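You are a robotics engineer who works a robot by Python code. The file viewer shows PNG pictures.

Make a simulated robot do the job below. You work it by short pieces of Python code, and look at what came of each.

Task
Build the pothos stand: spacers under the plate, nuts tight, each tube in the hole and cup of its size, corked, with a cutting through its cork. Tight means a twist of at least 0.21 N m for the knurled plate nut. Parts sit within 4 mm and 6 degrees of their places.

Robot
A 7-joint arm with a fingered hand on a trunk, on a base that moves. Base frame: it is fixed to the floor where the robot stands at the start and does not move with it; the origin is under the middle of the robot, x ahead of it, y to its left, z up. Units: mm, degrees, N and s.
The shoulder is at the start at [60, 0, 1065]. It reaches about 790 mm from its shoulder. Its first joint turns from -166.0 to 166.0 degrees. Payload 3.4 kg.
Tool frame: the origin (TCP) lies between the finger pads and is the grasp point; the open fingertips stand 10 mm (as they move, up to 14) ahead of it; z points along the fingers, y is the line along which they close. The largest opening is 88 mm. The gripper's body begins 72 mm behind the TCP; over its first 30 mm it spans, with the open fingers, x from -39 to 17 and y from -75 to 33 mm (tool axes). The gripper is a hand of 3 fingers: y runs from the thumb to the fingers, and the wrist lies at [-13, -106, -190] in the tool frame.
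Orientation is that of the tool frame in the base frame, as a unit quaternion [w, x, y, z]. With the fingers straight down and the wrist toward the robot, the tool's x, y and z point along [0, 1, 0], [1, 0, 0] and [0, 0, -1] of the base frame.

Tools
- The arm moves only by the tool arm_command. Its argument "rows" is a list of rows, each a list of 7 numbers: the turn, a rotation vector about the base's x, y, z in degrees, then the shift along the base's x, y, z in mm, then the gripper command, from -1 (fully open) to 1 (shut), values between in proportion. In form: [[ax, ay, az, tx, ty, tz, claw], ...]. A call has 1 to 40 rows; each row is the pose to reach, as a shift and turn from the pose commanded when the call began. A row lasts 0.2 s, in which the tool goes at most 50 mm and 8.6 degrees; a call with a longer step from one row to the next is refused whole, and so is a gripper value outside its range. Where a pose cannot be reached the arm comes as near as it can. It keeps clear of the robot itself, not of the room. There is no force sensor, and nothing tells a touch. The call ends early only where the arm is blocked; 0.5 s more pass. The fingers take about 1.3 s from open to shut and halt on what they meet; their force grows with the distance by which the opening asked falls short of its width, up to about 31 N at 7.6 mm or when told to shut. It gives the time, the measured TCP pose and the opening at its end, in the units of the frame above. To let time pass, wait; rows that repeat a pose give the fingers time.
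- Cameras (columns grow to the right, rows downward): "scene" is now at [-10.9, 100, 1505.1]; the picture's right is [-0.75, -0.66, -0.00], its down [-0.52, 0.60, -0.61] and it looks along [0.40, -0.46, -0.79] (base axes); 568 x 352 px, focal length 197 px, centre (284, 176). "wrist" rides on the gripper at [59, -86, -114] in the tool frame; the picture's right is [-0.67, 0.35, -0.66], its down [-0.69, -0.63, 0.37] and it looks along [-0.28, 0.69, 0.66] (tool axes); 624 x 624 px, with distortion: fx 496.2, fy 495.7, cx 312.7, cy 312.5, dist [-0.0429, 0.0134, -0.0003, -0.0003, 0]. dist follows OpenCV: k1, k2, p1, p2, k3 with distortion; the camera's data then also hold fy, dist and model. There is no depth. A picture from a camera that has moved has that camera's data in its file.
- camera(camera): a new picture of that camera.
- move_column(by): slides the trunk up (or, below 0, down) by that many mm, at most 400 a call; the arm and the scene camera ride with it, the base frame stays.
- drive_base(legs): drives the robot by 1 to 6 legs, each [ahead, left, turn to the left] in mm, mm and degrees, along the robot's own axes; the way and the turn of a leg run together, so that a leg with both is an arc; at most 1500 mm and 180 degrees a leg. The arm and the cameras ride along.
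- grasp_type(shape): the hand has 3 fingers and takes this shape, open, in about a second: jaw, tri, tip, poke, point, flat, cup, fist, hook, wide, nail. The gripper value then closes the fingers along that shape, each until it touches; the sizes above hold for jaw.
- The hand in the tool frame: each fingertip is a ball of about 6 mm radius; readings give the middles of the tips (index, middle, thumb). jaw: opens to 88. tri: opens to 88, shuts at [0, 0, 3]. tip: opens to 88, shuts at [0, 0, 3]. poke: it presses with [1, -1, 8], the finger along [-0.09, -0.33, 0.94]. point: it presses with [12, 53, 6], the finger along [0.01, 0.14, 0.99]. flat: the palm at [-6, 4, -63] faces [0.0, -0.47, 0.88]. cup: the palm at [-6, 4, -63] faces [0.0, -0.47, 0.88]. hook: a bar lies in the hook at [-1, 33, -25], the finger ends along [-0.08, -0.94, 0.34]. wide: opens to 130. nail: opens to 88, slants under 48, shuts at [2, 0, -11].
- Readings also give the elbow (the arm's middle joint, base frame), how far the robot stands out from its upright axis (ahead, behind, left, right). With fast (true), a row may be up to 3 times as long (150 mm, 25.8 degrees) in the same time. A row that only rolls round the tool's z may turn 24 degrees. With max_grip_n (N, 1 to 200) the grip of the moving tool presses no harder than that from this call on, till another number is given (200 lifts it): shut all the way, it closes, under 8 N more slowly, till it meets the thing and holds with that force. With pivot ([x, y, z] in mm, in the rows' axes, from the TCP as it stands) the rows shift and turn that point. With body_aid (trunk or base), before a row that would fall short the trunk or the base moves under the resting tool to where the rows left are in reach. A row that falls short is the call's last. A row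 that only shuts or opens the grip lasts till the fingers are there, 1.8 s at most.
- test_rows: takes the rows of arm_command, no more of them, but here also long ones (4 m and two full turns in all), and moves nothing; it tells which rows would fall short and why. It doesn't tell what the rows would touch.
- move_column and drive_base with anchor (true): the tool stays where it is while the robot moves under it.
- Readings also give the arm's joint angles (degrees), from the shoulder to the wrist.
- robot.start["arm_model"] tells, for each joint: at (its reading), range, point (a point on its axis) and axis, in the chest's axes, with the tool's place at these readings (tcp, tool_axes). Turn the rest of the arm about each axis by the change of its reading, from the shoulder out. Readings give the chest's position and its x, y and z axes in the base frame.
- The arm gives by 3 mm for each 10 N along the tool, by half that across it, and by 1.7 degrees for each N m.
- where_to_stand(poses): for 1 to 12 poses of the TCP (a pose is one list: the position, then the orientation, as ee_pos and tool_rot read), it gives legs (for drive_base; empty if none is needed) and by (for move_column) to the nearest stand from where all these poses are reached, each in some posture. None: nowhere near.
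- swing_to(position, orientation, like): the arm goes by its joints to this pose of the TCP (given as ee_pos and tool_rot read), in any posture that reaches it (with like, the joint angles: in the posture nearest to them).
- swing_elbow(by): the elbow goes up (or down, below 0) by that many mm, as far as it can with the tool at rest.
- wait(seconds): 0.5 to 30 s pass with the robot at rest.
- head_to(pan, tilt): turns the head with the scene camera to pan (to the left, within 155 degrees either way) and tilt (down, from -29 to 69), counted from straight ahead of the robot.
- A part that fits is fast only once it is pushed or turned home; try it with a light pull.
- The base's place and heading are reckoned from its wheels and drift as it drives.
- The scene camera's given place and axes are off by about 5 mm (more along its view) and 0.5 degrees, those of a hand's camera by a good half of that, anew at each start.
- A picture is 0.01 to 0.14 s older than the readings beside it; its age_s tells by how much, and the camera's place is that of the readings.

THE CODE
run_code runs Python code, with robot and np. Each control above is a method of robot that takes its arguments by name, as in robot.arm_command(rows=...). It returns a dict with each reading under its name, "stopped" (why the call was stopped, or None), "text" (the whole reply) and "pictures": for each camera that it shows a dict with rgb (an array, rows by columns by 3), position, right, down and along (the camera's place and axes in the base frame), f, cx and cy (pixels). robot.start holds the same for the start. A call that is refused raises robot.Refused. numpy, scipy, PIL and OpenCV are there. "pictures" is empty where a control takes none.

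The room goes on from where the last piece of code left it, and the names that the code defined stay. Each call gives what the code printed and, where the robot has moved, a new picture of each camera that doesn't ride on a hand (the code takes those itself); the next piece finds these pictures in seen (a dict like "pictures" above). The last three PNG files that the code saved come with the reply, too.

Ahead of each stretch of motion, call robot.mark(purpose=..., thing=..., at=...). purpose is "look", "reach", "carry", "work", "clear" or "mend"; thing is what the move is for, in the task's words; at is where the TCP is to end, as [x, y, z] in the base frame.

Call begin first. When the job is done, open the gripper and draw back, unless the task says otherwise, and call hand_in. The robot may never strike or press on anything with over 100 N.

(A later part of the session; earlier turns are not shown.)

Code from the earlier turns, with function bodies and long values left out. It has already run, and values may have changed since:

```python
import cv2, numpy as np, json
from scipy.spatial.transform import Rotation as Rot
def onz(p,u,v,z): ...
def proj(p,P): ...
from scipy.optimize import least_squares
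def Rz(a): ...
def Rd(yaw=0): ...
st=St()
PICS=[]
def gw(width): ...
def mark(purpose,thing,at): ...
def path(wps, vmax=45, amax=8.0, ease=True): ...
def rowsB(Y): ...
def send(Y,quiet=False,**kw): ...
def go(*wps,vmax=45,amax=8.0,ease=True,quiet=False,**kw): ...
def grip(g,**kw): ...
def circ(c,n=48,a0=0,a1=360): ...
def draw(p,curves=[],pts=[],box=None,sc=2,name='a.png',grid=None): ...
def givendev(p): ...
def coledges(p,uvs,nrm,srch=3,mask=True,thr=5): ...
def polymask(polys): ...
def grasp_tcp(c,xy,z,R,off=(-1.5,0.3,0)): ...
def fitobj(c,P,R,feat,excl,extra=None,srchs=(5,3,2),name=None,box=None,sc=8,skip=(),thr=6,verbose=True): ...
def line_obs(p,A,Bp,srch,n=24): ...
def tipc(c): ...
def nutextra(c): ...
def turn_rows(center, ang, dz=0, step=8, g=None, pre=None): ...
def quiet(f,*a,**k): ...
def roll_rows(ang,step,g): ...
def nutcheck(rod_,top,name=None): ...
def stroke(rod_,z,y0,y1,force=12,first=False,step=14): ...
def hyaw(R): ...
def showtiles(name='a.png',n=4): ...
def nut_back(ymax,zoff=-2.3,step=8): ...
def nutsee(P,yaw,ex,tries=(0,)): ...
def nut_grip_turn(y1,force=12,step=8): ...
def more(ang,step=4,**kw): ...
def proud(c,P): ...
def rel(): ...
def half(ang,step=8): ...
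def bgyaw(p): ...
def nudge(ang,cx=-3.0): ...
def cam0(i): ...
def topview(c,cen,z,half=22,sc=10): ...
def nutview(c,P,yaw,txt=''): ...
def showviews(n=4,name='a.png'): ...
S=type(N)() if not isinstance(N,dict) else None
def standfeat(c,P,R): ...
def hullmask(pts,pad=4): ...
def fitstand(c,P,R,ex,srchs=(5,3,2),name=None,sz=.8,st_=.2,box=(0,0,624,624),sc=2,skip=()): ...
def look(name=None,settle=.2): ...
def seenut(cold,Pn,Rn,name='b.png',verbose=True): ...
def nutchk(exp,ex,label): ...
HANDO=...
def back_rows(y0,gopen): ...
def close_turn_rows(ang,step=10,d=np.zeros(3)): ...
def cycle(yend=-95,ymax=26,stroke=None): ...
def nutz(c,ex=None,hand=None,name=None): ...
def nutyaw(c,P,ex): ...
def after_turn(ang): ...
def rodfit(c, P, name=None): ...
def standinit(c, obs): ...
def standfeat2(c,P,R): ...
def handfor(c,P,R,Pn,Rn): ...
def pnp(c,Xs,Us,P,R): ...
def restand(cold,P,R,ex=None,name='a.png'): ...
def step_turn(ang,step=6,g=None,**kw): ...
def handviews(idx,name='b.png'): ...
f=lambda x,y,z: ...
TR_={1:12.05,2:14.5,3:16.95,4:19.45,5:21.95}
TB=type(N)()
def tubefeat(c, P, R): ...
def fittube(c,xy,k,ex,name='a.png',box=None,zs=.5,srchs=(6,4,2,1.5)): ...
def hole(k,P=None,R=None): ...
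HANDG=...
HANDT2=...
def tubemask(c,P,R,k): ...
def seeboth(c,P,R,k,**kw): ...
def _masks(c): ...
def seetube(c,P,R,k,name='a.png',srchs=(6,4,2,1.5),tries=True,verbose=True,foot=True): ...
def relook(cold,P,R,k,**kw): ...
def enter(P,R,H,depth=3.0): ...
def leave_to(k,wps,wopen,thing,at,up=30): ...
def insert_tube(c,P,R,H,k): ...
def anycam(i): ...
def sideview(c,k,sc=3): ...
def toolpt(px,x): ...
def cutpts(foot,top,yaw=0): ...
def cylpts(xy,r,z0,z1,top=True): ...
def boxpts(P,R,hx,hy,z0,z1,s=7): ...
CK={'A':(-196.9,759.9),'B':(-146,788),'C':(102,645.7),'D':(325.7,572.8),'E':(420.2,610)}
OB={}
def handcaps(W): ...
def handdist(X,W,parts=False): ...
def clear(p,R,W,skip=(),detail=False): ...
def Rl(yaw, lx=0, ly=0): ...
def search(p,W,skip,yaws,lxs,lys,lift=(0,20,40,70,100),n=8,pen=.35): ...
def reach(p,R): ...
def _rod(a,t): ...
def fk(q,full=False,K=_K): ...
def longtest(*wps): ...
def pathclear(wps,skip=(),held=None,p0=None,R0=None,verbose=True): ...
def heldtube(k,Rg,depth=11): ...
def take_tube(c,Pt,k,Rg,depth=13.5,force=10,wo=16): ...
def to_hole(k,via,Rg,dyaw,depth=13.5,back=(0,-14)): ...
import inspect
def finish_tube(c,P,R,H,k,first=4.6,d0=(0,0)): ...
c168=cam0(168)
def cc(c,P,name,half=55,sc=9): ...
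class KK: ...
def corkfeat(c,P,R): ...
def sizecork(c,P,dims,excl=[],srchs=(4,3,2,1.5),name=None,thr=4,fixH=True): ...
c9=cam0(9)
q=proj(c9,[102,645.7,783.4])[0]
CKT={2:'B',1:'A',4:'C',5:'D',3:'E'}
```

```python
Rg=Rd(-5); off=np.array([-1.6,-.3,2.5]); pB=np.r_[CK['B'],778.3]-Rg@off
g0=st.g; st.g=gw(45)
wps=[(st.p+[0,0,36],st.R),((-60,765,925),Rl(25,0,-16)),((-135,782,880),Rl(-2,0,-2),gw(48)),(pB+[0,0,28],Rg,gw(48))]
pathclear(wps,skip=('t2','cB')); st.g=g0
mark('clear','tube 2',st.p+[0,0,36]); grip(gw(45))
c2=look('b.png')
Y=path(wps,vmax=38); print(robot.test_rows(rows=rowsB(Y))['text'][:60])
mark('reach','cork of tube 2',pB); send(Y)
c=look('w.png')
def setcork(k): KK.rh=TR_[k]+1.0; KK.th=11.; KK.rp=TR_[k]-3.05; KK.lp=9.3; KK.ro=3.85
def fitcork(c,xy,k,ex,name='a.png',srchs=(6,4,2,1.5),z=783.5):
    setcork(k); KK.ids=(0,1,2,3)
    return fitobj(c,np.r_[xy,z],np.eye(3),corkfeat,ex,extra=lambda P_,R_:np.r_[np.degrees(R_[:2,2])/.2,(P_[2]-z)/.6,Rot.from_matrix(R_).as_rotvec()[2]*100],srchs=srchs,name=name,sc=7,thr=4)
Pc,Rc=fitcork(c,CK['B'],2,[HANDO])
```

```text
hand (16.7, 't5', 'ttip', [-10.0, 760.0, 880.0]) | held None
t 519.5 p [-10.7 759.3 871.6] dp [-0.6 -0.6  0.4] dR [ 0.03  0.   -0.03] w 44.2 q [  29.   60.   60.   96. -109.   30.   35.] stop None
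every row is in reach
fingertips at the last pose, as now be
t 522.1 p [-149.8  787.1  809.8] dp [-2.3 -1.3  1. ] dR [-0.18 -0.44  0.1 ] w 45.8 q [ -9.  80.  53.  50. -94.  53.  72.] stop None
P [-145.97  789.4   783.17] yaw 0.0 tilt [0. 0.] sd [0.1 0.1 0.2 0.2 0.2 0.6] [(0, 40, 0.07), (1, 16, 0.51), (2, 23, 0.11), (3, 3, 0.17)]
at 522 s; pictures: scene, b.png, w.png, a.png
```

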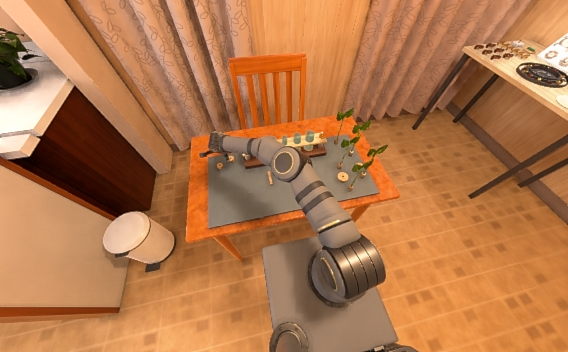

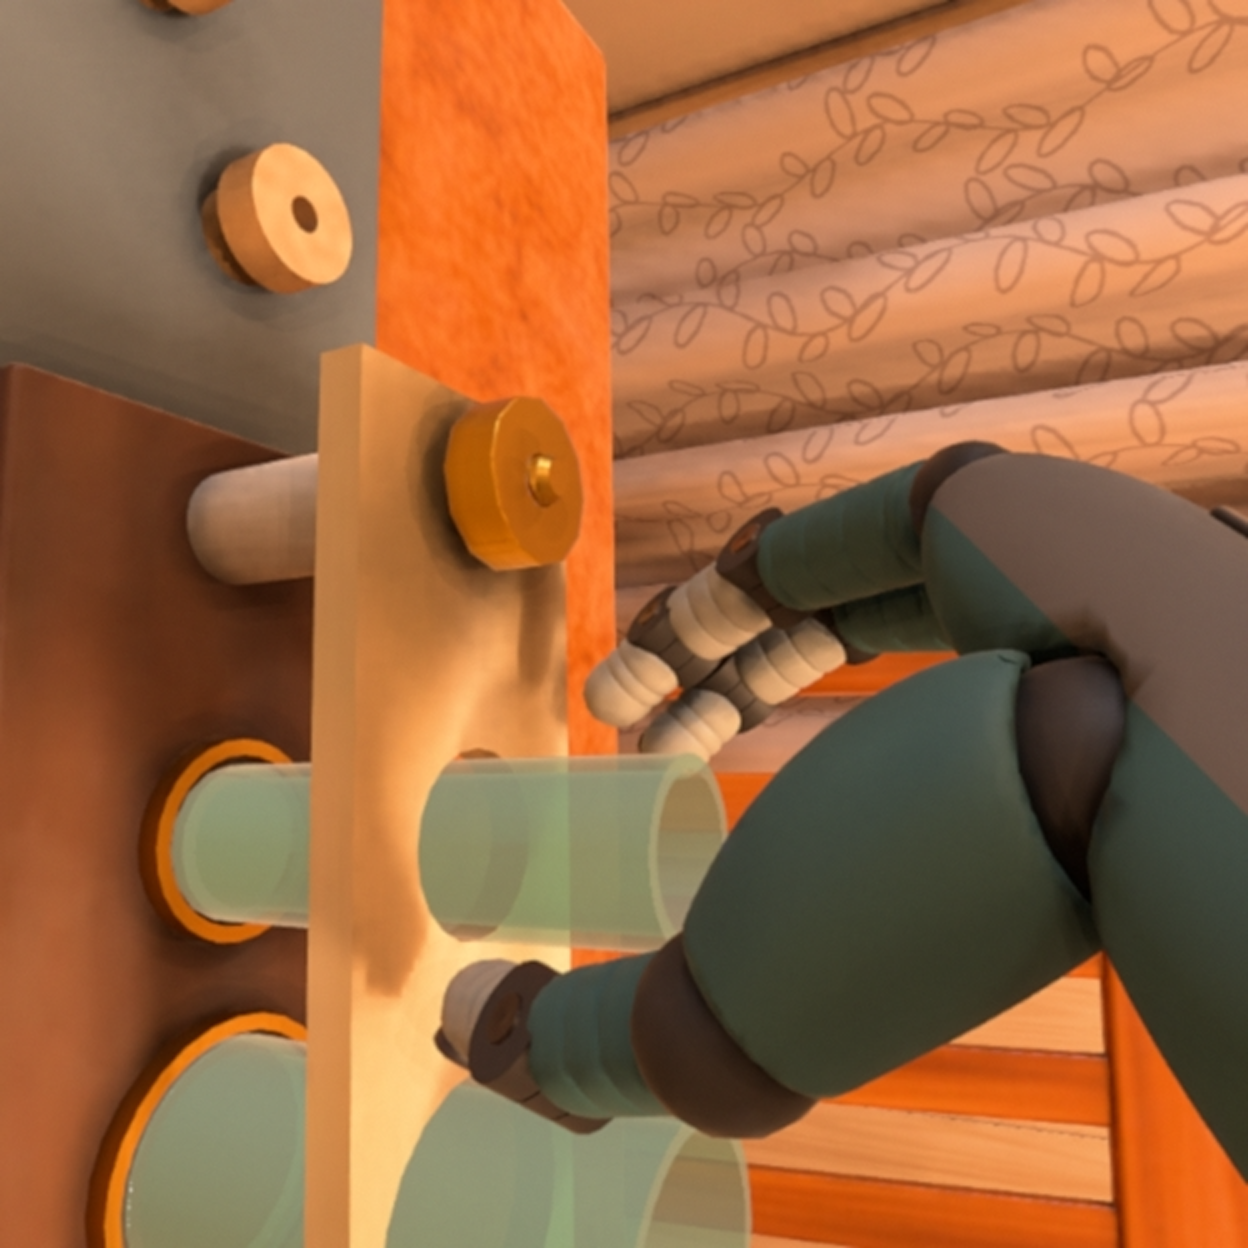

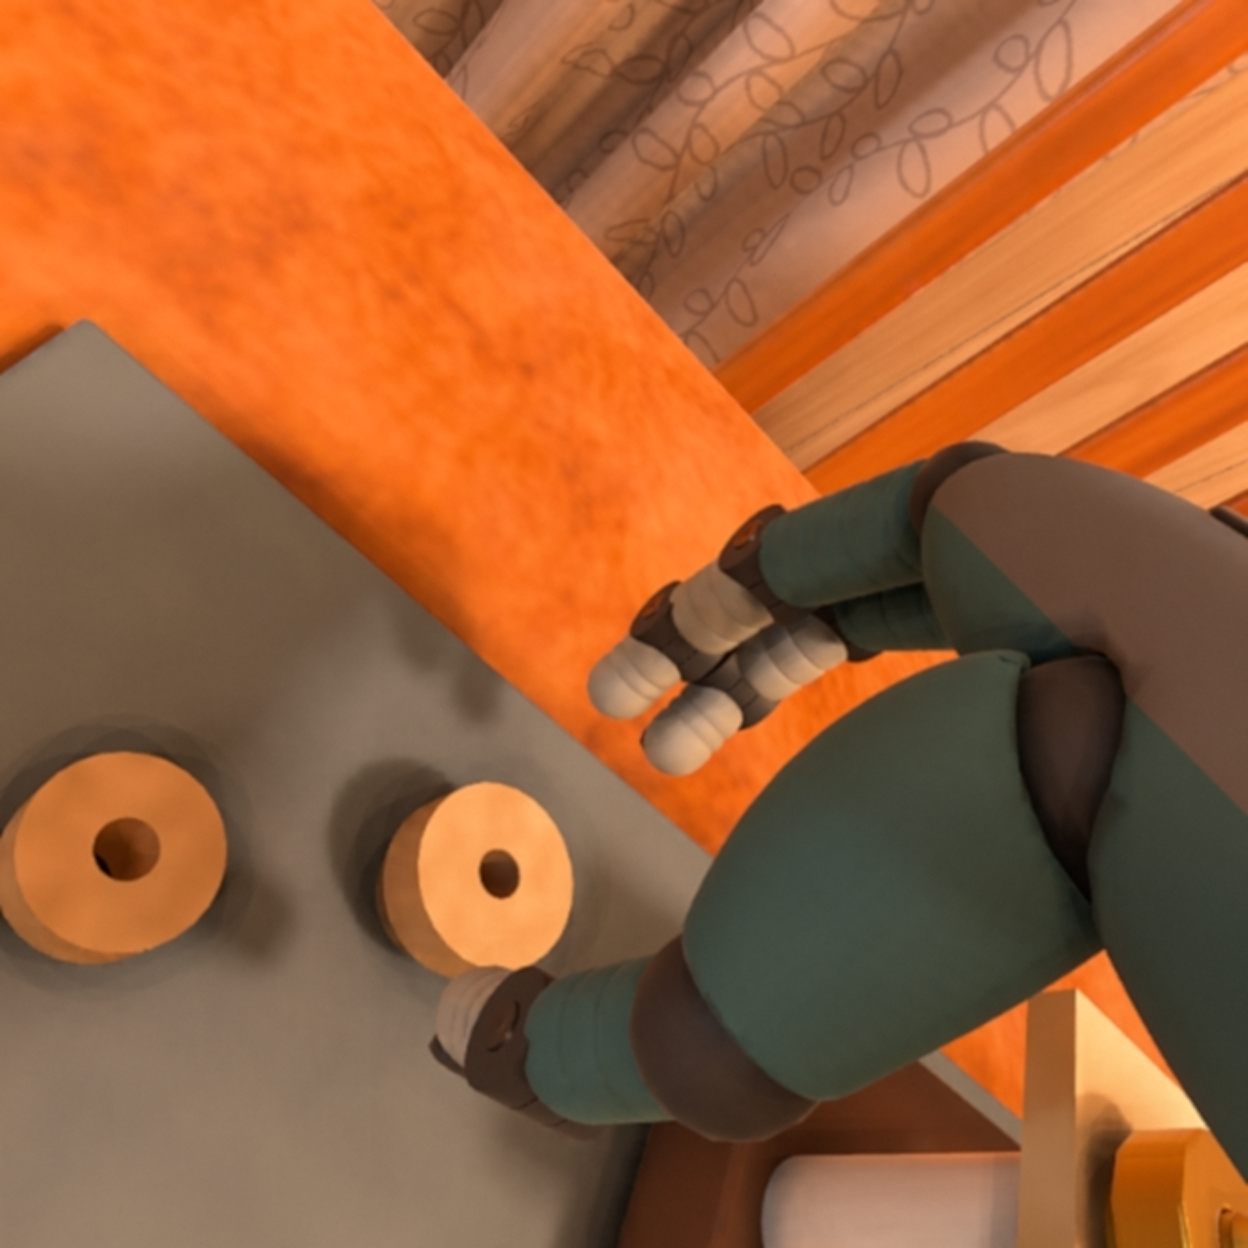

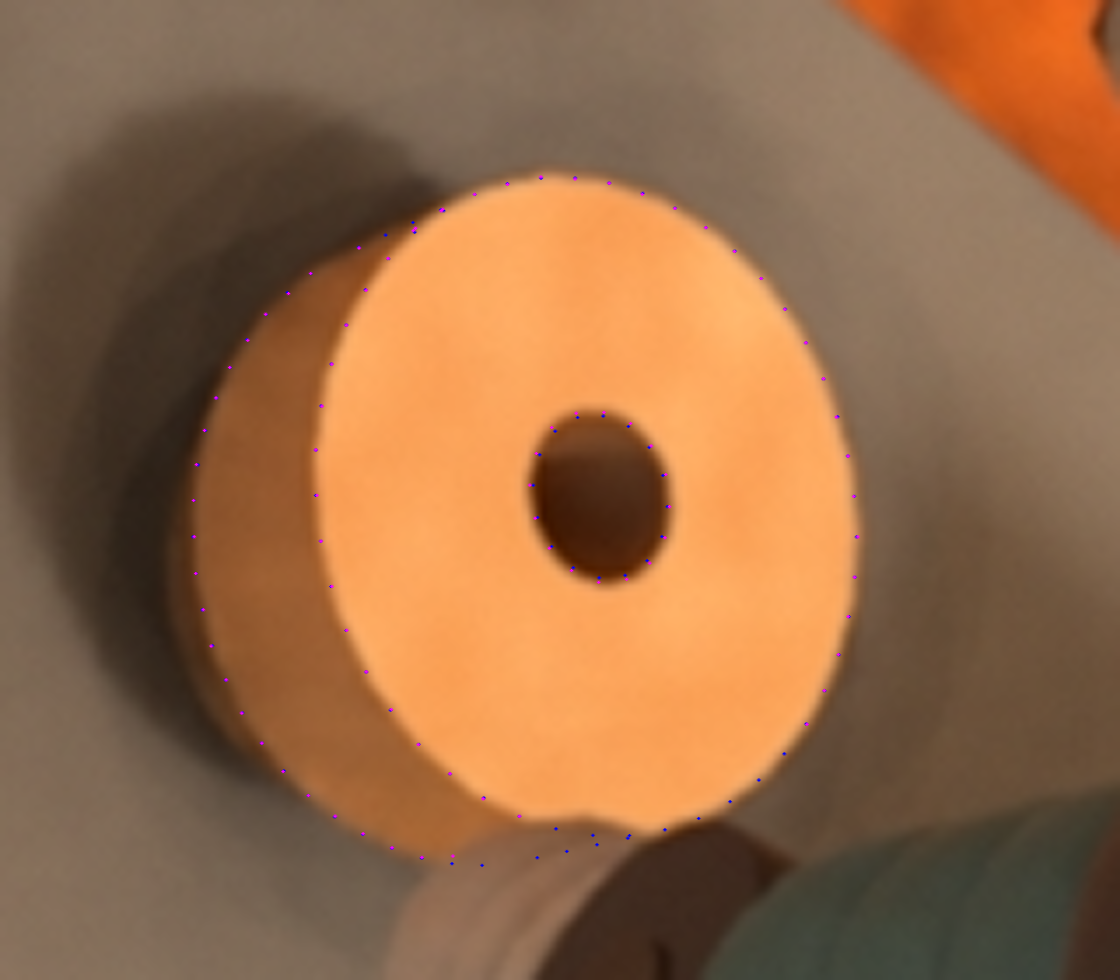

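```python
KK.ids=(0,1,2,3)
xA=sizecork(c,onz(c,63,424.5,783.3),np.array([13.05,11,9,9.3,3.85]),srchs=(6,4,2,1.5)); CK['A']=tuple(xA[:2])
xB=sizecork(c,Pc,np.array([15.5,11,11.45,9.3,3.85]),excl=[HANDO])
def take_cork(c,Pc,k,Rg,force=12,wo=15,dep=5.0):
    tg=grasp_tcp(c,Pc[:2],Pc[2]-dep,Rg,off=(-1.6,-0.3,2.5)); mark('reach','cork of tube %d'%k,tg)
    go((tg+[0,0,14],Rg),(tg,Rg,gw(2*TR_[k]+2+wo)),vmax=13)
    r=grip(gw(2*TR_[k]+2-11),max_grip_n=force); print(r['fingertips'])
    return r
def seecork(c,P,R,k,name='a.png',srchs=(5,3,2,1.5),ids=(0,1,2,3),verbose=True,mask=None):
    setcork(k); KK.ids=ids; KK.ro=4.0
    ex=lambda P_,R_:np.r_[Rot.from_matrix(R.T@R_).as_rotvec()[2]*100]
    return fitobj(c,P,R,corkfeat,[HANDT2 if mask is None else mask],extra=ex,srchs=srchs,name=name,box=(190,330,370,510),sc=7,thr=4,verbose=verbose)
r=take_cork(c,Pc,2,Rg)
cg=look('w.png'); P_,R_=seecork(cg,Pc,np.eye(3),2); print('top in hand',(cg['Rt'].T@(P_-cg['t'])).round(2)); print(HANDT2)
```

```text
P [-196.8  760.1  783.4] rh th rp lp ro [12.97 10.98  9.    9.12  4.11] [(0, 48, 0.08), (1, 16, 0.03), (2, 15, 0.13), (3, 8, 0.18)]
P [-146.1  789.3  783.4] rh th rp lp ro [15.45 11.04 11.45  9.07  4.03] [(0, 41, 0.05), (1, 16, 0.04), (2, 23, 0.09), (3, 3, 0.14)]
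t 523.3 p [-146.7  790.8  779.9] dp [ 0.   0.6 -0. ] dR [-0.04 -0.25  0.1 ] w 45.8 q [-11.  84.  51.  46. -95.  50.  72.] stop None
t 524.4 p [-146.9  790.6  779.9] dp [-0.1  0.4 -0. ] dR [-0.04 -0.25  0.1 ] w 26.7 q [-11.  84.  51.  46. -95.  50.  72.] stop None
[[5.2, 17.9, 3.5], [-8.6, 20.3, 3.1], [0.5, -17.1, 1.4]]
P [-138.38  799.47  767.29] yaw -0.2 tilt [-13.2  -1.4] sd [0.4 0.5 0.8 1.3 1.  0.6] [(0, 9, 0.28), (1, 3, 0.32), (2, 10, 0.52), (3, 3, 0.37)]
top in hand [-7.45  8.78 13.16]
[(335, 350), (345, 285), (360, 268), (445, 232), (470, 215), (624, 250), (624, 624), (440, 548), (370, 553), (320, 535), (295, 540), (228, 498), (232, 460), (250, 450), (275, 452), (342, 452), (350, 420), (368, 402)]
at 524 s; pictures: scene, w.png, a.png
```

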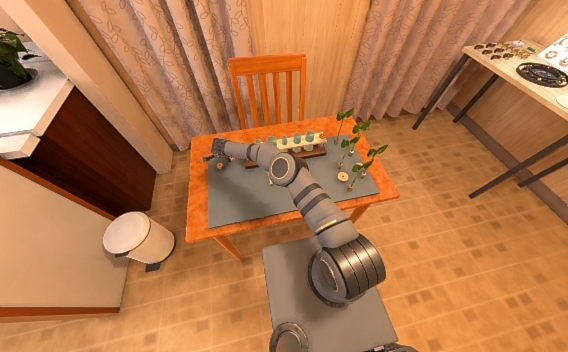

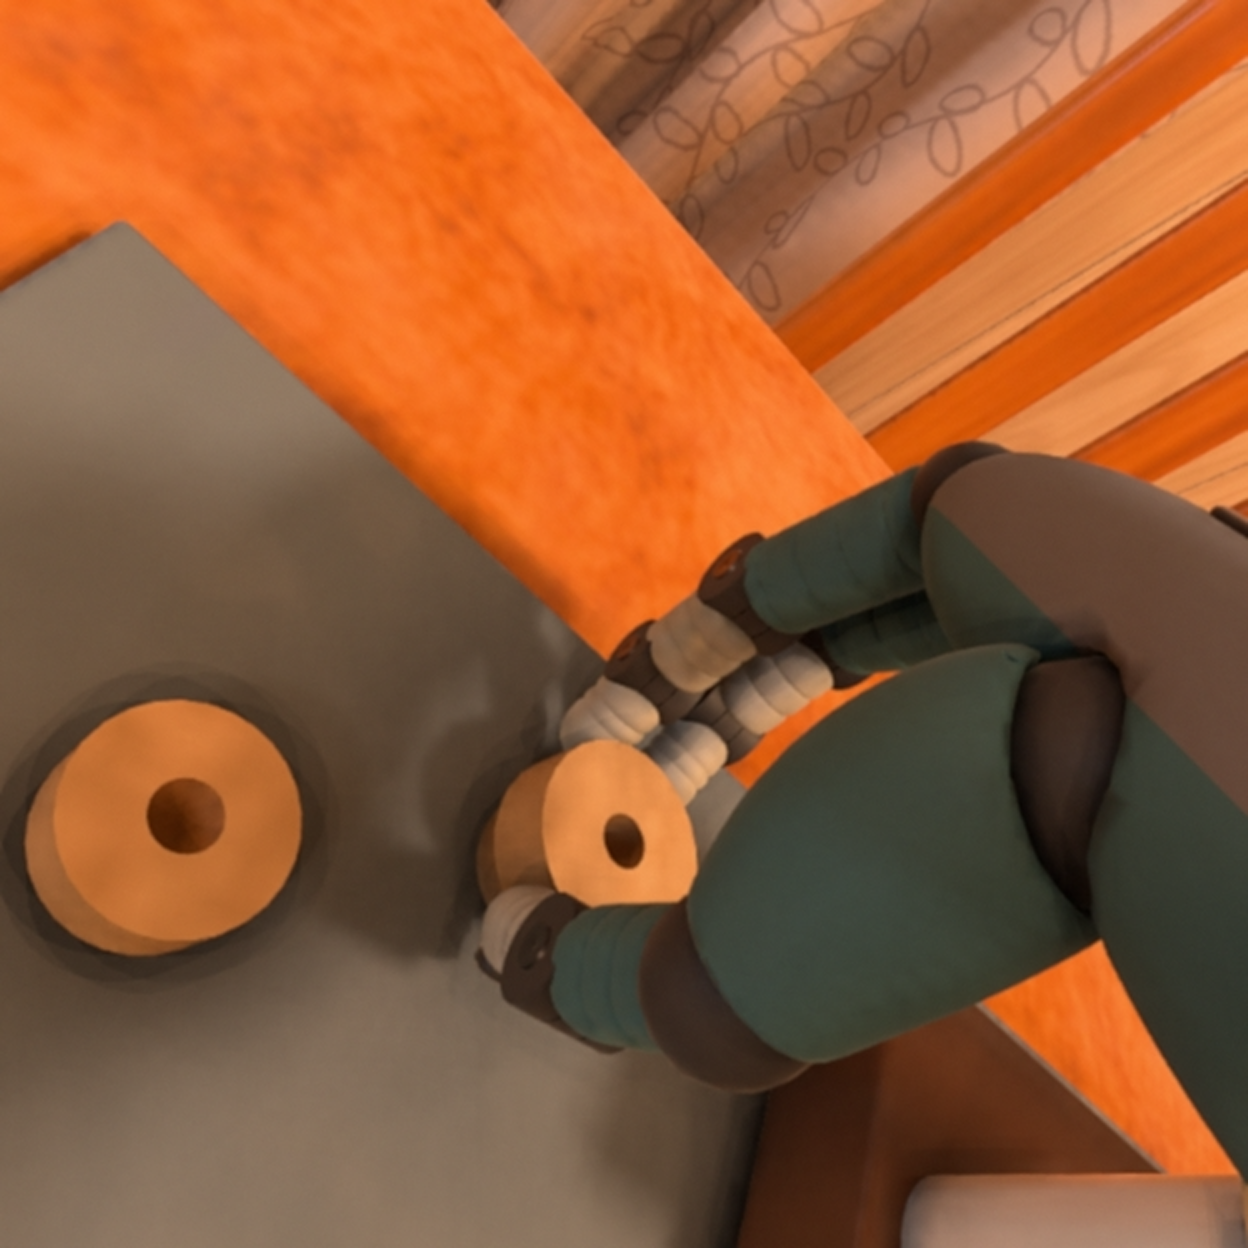

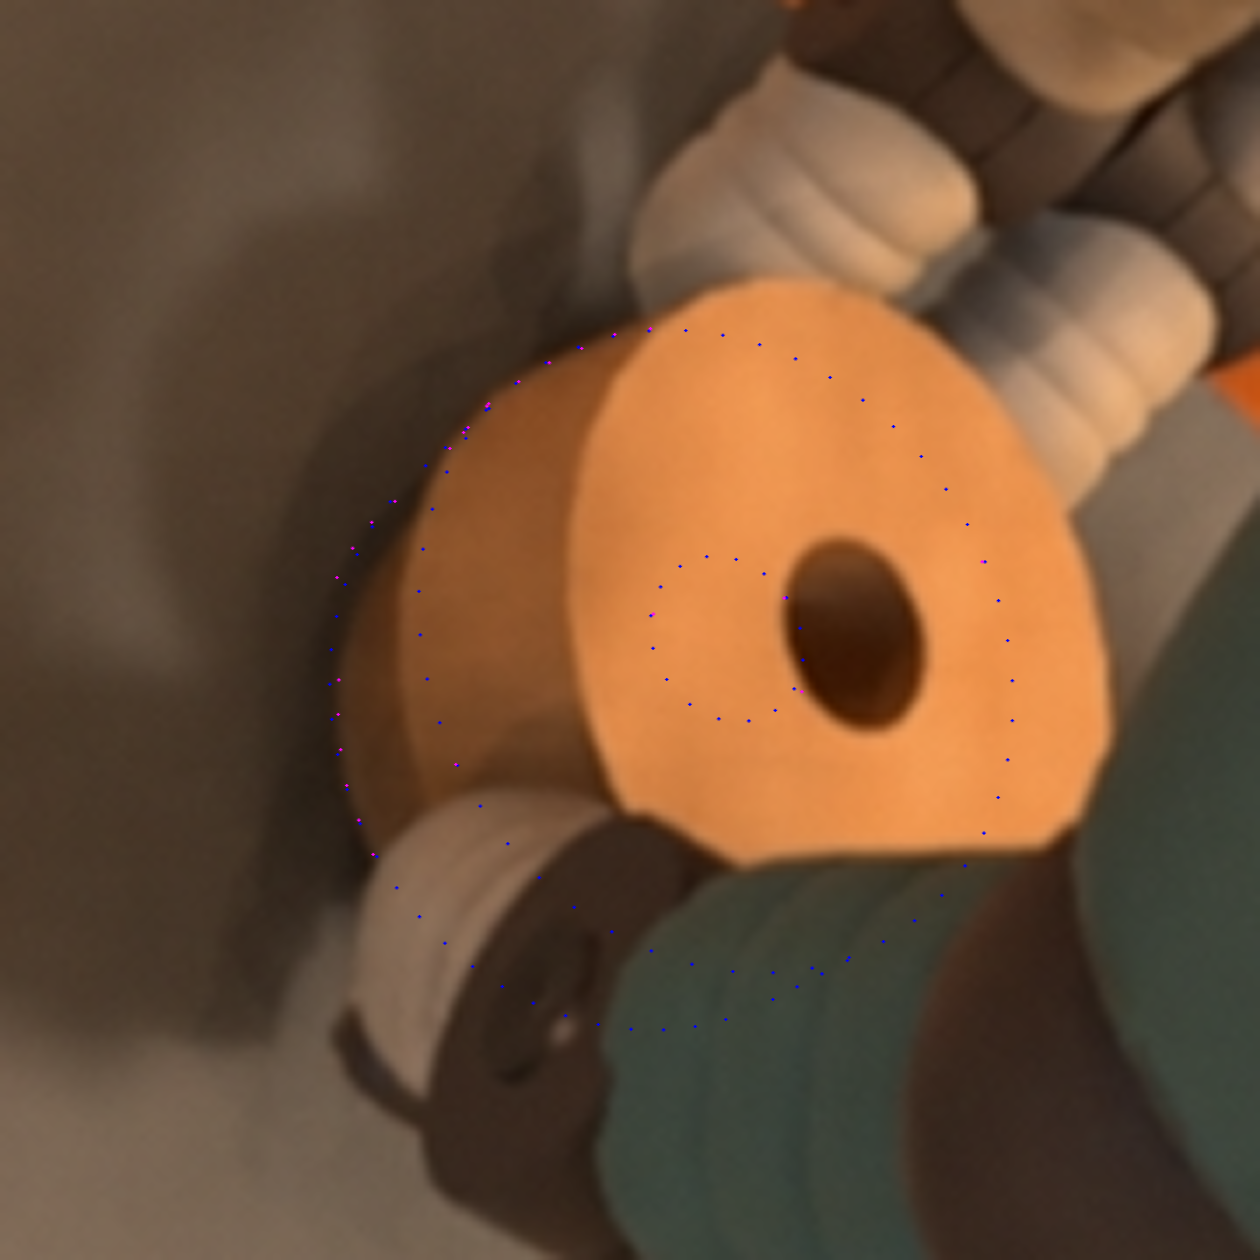

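```python
def holepix(c,P,rad=32):
    x,y=proj(c,P)[0]; im=c['rgb'].astype(float); gch=im[...,0]
    x0,y0=int(max(0,x-rad)),int(max(0,y-rad)); sub=gch[y0:y0+2*rad,x0:x0+2*rad]
    thr=.62*np.percentile(sub,80); n,lab,stt,cen=cv2.connectedComponentsWithStats((sub<thr).astype(np.uint8))
    best=None
    for j in range(1,n):
        l,t_,w_,h_,a=stt[j]
        if l==0 or t_==0 or l+w_==sub.shape[1] or t_+h_==sub.shape[0] or a<40: continue
        if best is None or a>best[0]: best=(a,cen[j]+[x0,y0])
    return None if best is None else best[1]
def initcork(c,P):
    q=holepix(c,P); 
    if q is None: print('no hole blob'); return P
    return onz(c,q[0],q[1],P[2])
P_,R_=seecork(cg,initcork(cg,Pc),np.eye(3),2,ids=(0,1,2,3)); print('top in hand',(cg['Rt'].T@(P_-cg['t'])).round(2))
P_,R_=seecork(cg,P_,R_,2,ids=(0,1,2,3,4),srchs=(2.5,1.5)); print('top in hand',(cg['Rt'].T@(P_-cg['t'])).round(2))
```

```text
P [-142.49  792.57  783.74] yaw -0.0 tilt [1.5 1.4] sd [0.2 0.2 0.3 0.4 0.3 0.6] [(0, 28, 0.15), (1, 16, 0.09), (2, 13, 0.08), (3, 3, 0.19)]
top in hand [-3.97  1.57 -3.31]
P [-142.86  792.08  784.39] yaw -0.0 tilt [1.8 1.9] sd [0.2 0.2 0.3 0.4 0.2 0.6] [(0, 28, 0.16), (1, 16, 0.21), (2, 13, 0.26), (3, 3, 0.11), (4, 11, 0.34)]
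top in hand [-3.64  1.05 -3.96]
at 524 s; pictures: a.png
```

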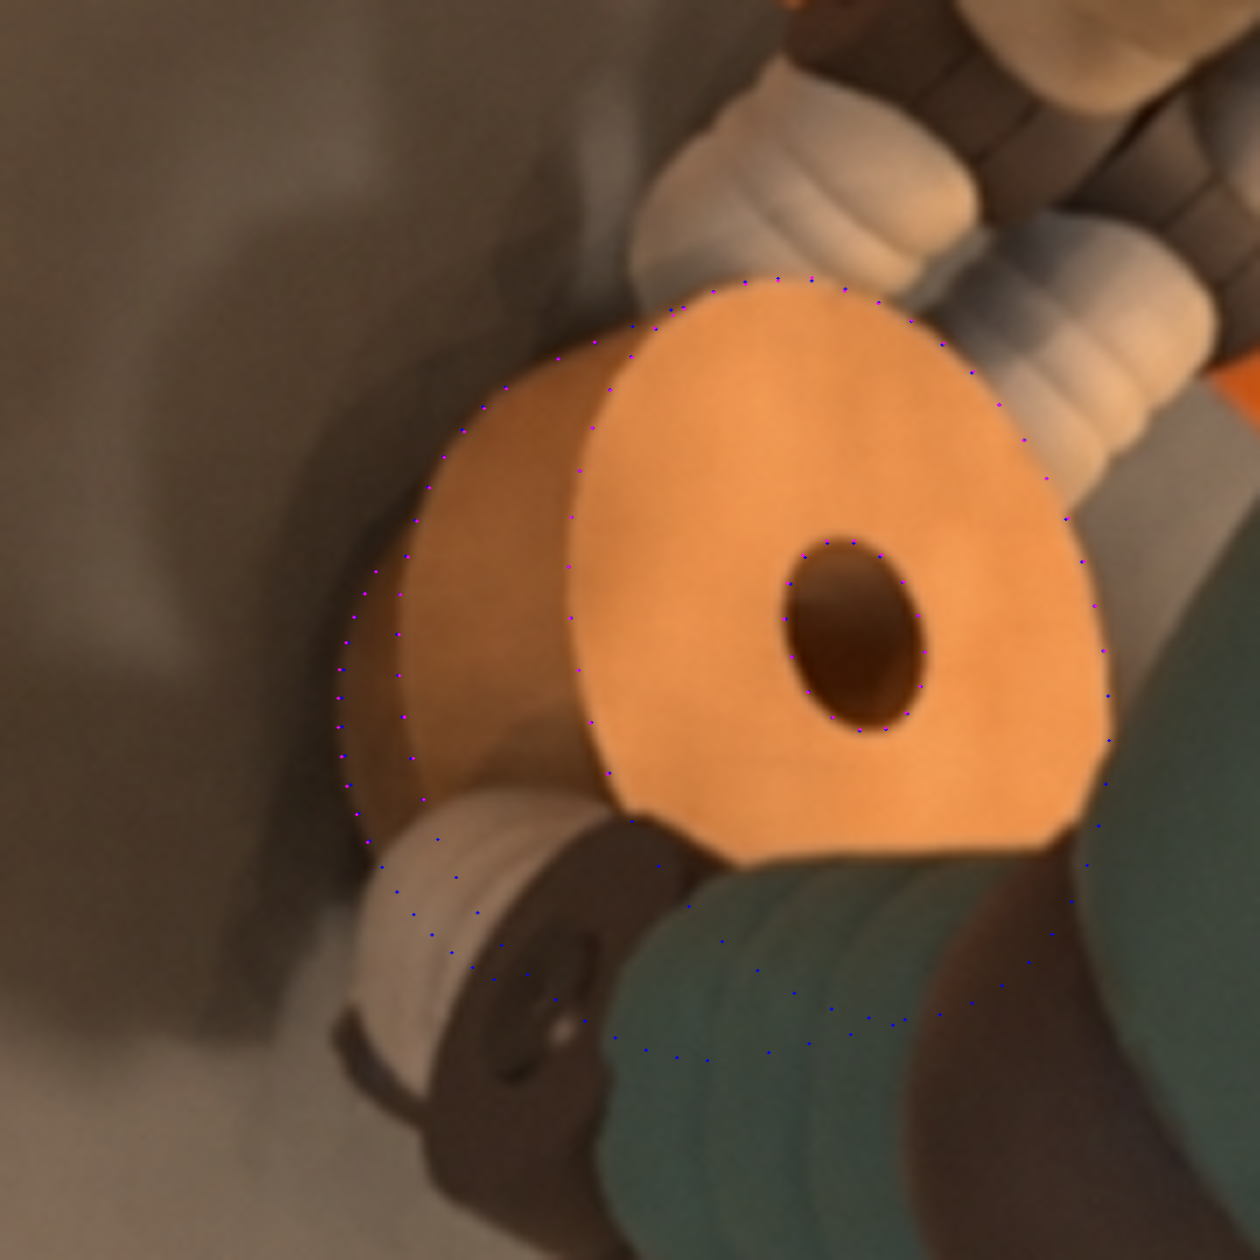

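```python
P_,R_=seecork(cg,P_,R_,2,ids=(0,1,2,3),srchs=(2,1.5),name=None)
CH=20.2
def upright(ax):
    n=np.cross(ax,[0,0,1]); s_=np.linalg.norm(n); return Rot.from_rotvec(n/max(s_,1e-9)*np.arcsin(s_)).as_matrix()
def rimpos(k): return hole(k)+[0,0,36.5]
toph=cg['Rt'].T@(P_-cg['t']); Rh=cg['Rt'].T@R_
Rn=Rz(5)@upright(R_[:,2])@Rg; t=rimpos(2)+[0,0,11]-Rn@toph
del OB['cB']
p0=st.p.copy(); wps=[(p0+[0,0,25],Rg),(p0+[0,-3,85],Rg),((-95,775,918),Rn),(t+[-16,0,24],Rn),(t+[0,0,9.2+7],Rn)]
hk=dict(X=np.c_[np.vstack([circ([toph[0],toph[1],z,15.5],12) for z in (-3,8,17)]),np.zeros(36)],W=26)
pathclear(wps,held=hk)
mark('carry','cork of tube 2',t); go(*wps,vmax=34)
c=look('w.png'); print(st.r['fingertips'])
Pk,Rk=seecork(c,c['t']+c['Rt']@toph,c['Rt']@Rh,2); print('top in hand',(c['Rt'].T@(Pk-c['t'])).round(2))
```

```text
P [-142.49  792.57  783.75] yaw -0.0 tilt [1.5 1.4] sd [0.2 0.2 0.3 0.4 0.3 0.6] [(0, 28, 0.15), (1, 16, 0.09), (2, 13, 0.09), (3, 3, 0.19)]
hand (14.1, 't2', 'ttip', [-12.0, 763.0, 909.0]) | held (6.2, 't2', [-12.0, 763.0, 909.0])
t 526.8 p [-12.1 765.6 909.7] dp [-0.3  2.4  1.1] dR [-0.13  0.01  0.15] w 23.8 q [ 23.  56.  60.  86. -90.  46.  67.] stop None
Traceback (most recent call last):
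  File "code210", line 13, in <module>
    c=look('w.png'); print(st.r['fingertips'])
  File "code113", line 6, in look
    p=quiet(snap,name,settle); c=cam0(p['i']); g=givendev(p); DEV[p['i']]=np.r_[c['t']-p['cp'],g[3:]/2]; return c
  File "code75", line 4, in quiet
    with contextlib.redirect_stdout(io.StringIO()): return f(*a,**k)
                                                           ~^^^^^^^^
  File "code20", line 7, in snap
    for ch in CH.values(): lum(p,ch)
              ^^^^^^^^^
AttributeError: 'float' object has no attribute 'values'
at 527 s; pictures: scene
```

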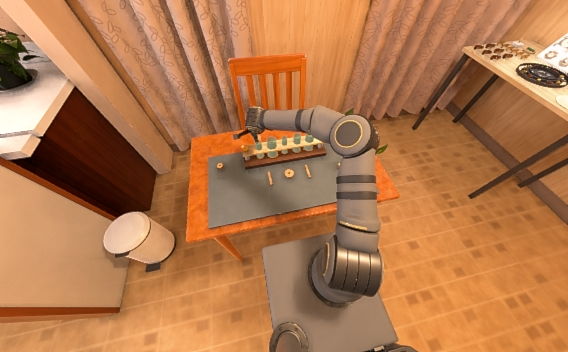

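```python
import linecache,re
CH={'t':[0.0,.5,.5],'c':[.4,.45,.15],'s':[0,.4,.6],'n':[.4,.45,.15],'p':[.3,.6,.1],'h':[.4,.45,.15]}
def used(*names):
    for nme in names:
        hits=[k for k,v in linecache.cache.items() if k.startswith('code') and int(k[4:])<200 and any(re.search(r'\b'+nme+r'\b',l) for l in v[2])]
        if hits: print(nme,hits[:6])
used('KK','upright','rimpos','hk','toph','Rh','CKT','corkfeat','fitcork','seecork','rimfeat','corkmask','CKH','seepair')
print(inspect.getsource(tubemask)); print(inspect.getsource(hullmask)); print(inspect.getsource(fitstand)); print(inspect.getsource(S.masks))
CKH=20.2
c=look('w.png'); print(st.r['fingertips'])
Pk,Rk=seecork(c,initcork(c,c['t']+c['Rt']@toph),c['Rt']@Rh,2); print('top in hand',(c['Rt'].T@(Pk-c['t'])).round(2))
```

```text
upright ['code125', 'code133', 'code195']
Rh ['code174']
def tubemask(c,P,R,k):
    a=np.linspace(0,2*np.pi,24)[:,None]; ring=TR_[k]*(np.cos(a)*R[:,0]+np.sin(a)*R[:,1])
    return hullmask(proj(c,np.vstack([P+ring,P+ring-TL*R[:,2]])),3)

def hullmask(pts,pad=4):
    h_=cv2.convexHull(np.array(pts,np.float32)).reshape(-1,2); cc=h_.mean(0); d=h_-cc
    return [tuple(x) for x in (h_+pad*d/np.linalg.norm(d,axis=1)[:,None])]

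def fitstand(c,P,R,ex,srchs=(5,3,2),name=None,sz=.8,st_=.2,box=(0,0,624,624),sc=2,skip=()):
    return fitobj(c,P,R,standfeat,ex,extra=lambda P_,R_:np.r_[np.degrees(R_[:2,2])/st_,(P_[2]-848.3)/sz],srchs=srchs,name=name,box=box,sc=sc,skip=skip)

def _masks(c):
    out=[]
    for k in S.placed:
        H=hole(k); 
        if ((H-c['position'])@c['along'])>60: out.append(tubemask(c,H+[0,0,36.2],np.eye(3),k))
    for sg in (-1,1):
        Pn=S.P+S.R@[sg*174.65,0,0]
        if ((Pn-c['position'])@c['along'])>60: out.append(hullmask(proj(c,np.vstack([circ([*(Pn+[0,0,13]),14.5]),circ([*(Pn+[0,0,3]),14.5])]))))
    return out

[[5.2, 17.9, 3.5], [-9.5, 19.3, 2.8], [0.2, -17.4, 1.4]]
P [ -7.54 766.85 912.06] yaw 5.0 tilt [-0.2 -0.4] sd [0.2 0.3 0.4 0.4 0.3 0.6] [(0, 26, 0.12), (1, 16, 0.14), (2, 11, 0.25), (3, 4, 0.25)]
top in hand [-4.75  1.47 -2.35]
at 527 s; pictures: w.png, a.png
```

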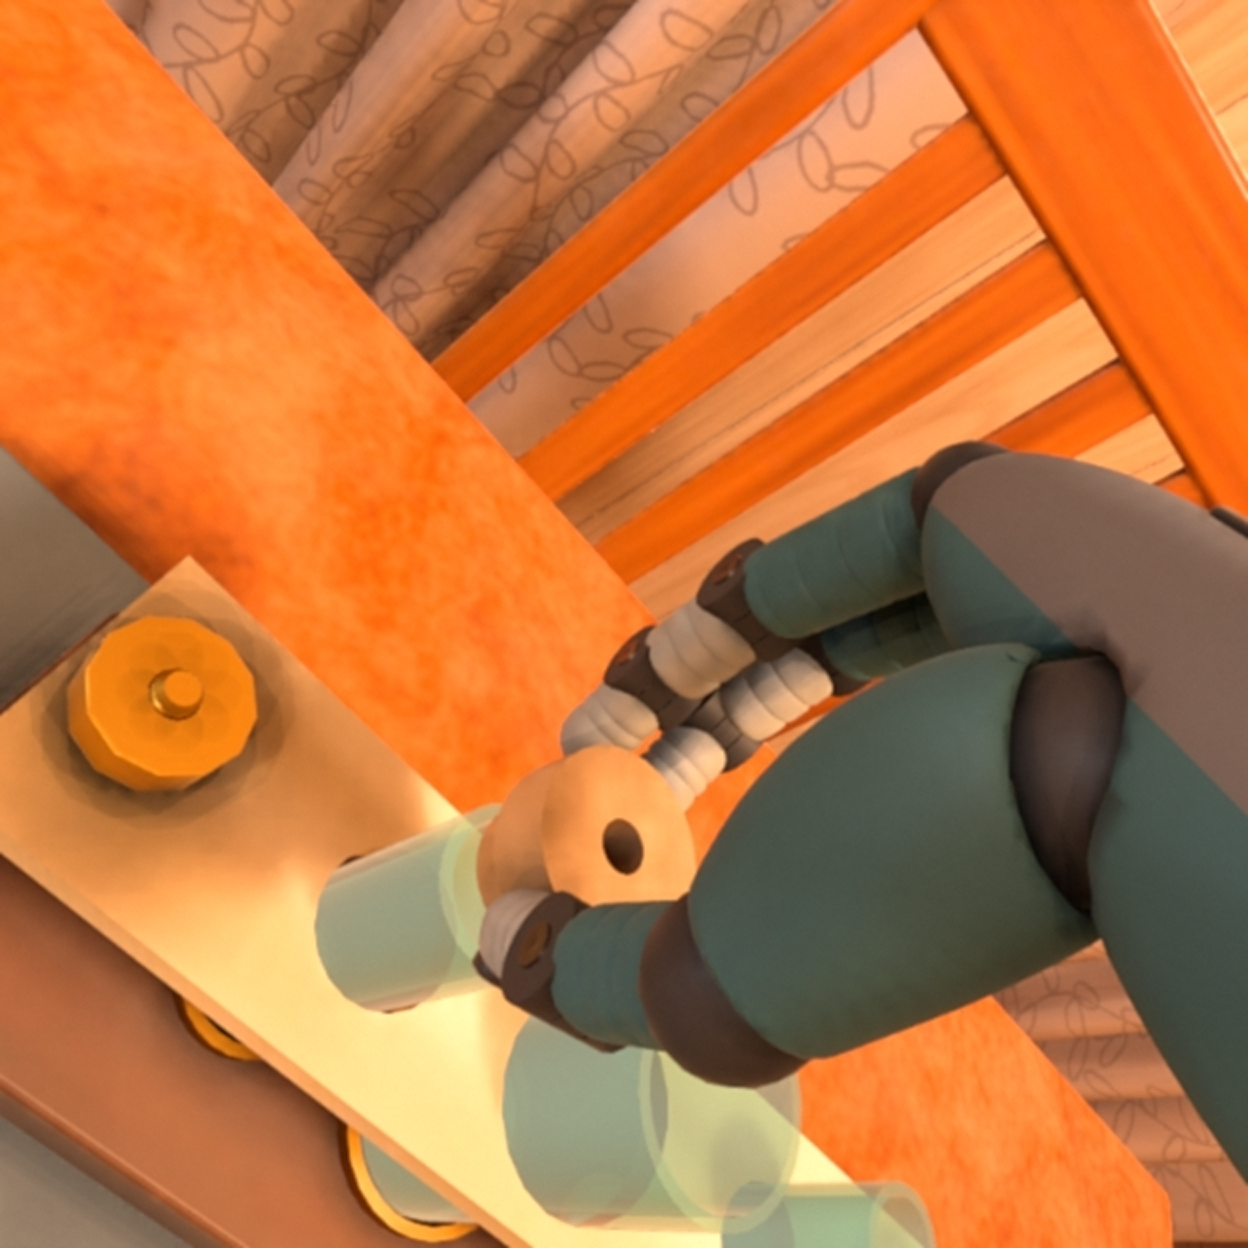

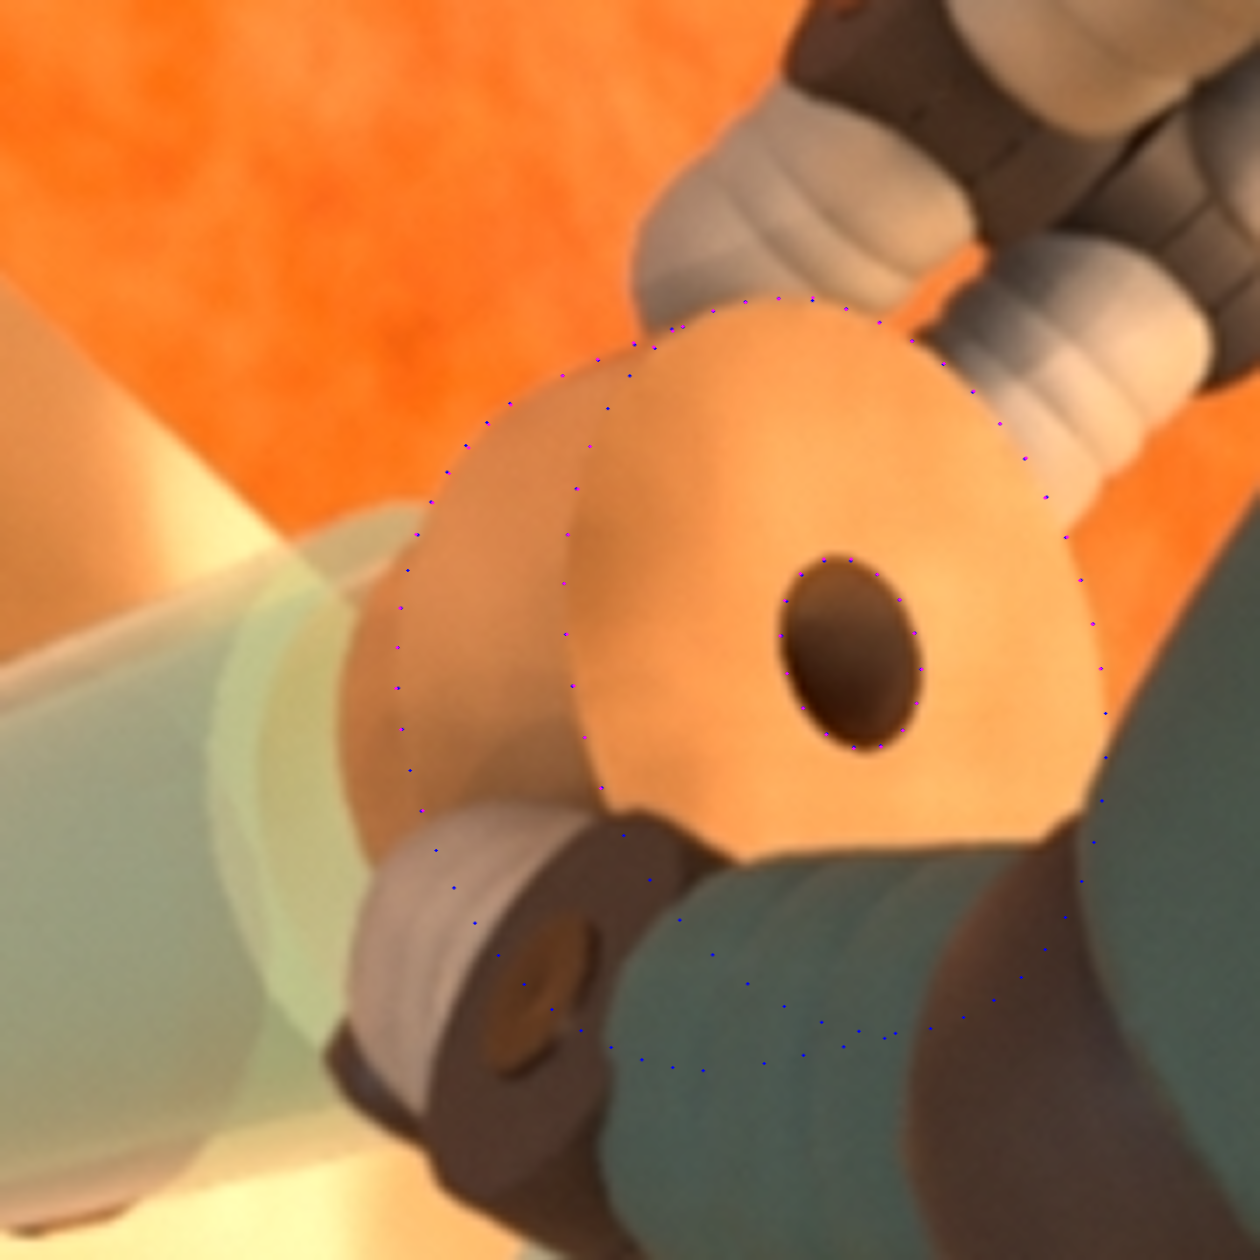

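```python
def rimfeat(c,P,R):
    r=TB.r; o=(c['position']-P)@R; d=-o[:2]; D=np.linalg.norm(d); d=np.r_[d/D,0]; nn=np.cross([0,0,1],d); k=np.sqrt(max(0,1-(r/D)**2)); X=[];T=[];id_=[]
    a=np.linspace(0,2*np.pi,72,endpoint=False)[:,None]
    for idd,rr in ((0,r),(1,r-2.5)):
        X+=list(rr*(np.cos(a)*d+np.sin(a)*nn)); T+=list(-np.sin(a)*d+np.cos(a)*nn); id_+=[idd]*72
    z=np.linspace(-3,-30,14)[:,None]
    for sg in (-1,1): X+=list(z*[0,0,1.]+r*(sg*nn*k-d*r/D)); T+=[[0,0,1.]]*14; id_+=[2]*14
    return np.array(X),np.array(T,float),np.array(id_)
def corkmask(c,P,R,k,pad=3):
    a=np.linspace(0,2*np.pi,32)[:,None]; ring=np.cos(a)*R[:,0]+np.sin(a)*R[:,1]; z=R[:,2]
    return [hullmask(proj(c,np.vstack([P+ring*(TR_[k]+1),P+ring*(TR_[k]+1)-11*z])),pad),hullmask(proj(c,np.vstack([P+ring*(TR_[k]-3)-11*z,P+ring*(TR_[k]-3)-CKH*z])),pad)]
HANDC=[(335,350),(345,285),(360,268),(445,232),(470,215),(624,250),(624,624),(440,548),(370,553),(320,535),(295,540),(232,490),(236,455),(255,441),(290,442),(342,446),(350,420),(368,402)]
def seepair(c,Pk,Rk,k,Pr=None,verbose=False,mask=None,hand=None):
    mask=HANDC if mask is None else mask
    Pk,Rk=seecork(c,initcork(c,Pk),Rk,k,verbose=verbose,mask=mask,name=None); cm=corkmask(c,Pk,Rk,k)
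    Ps,Rs=quiet(fitstand,c,S.P,S.R,[HANDG,mask]+cm+S.masks(c),srchs=(5,3,2)); H=hole(k,Ps,Rs); TB.r=TR_[k]
    def ex(P_,R_):
        ax=R_[:,2]; q=P_-ax*(P_[2]-H[2]); return np.r_[(q-H)[:2]/.5,np.degrees(ax[:2])/1.0,(P_[2]-H[2]-36.4)/.25,Rot.from_matrix(R_).as_rotvec()[2]*100]
    best=None
    for d in ([(0,0),(1.2,0),(-1.2,0),(0,1.2),(0,-1.2)] if Pr is None else [(0,0)]):
        P0=(H+[d[0],d[1],36.4]) if Pr is None else Pr
        P_,R_=fitobj(c,P0,np.eye(3),rimfeat,[mask]+cm,extra=ex,srchs=(3,2,1.5),verbose=False,thr=3.5)
        if best is None or fitobj.cost<best[0]: best=(fitobj.cost,P_,R_)
    Pr,Rr=fitobj(c,best[1],best[2],rimfeat,[mask]+cm,extra=ex,srchs=(1.5,),verbose=verbose,thr=3.5)
    setcork(k); KK.ids=(0,1,2,4); X,_,i_=corkfeat(c,Pk,Rk); X2=rimfeat(c,Pr,Rr)[0]
    draw(c,[Pk+X[i_>=0]@Rk.T,Pr+X2@Rr.T],box=(150,340,370,530),sc=6,name='a.png')
    bot=Pk-CKH*Rk[:,2]
    print('pic',c['i'],'top in hand',(c['Rt'].T@(Pk-c['t'])).round(2),'plug-rim',(bot-Pr).round(2),'cork tilt',np.degrees(Rk[:2,2]).round(1),'tube tilt',np.degrees(Rr[:2,2]).round(1),'rim-hole',(Pr-H).round(2),'top over plate',round(Pk[2]-H[2],2),'dev',givendev(PICS[c['i']]).round(1))
    return Pk,Rk,Pr,Rr,H
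Pk,Rk,Pr,Rr,H=seepair(c,Pk,Rk,2,verbose=True)
```

```text
P [ -7.59 766.79 912.13] yaw 5.0 tilt [-0.2 -0.4] sd [0.2 0.3 0.4 0.4 0.3 0.6] [(0, 25, 0.11), (1, 16, 0.13), (2, 10, 0.27), (3, 4, 0.24)]
P [ -6.8  765.96 885.5 ] yaw 0.0 tilt [-0.2  0.5] sd [0.1 0.1 0.2 0.4 0.3 0.6] [(0, 23, 0.15), (1, 17, 0.15), (2, 21, 0.25)]
pic 180 top in hand [-4.71  1.41 -2.43] plug-rim [-0.73  0.96  6.44] cork tilt [-0.2 -0.4] tube tilt [-0.2  0.5] rim-hole [ 0.54  1.04 36.43] top over plate 63.07 dev [-0.6  3.1  1.3  0.1 -0.   0.2]
at 527 s; pictures: a.png
```

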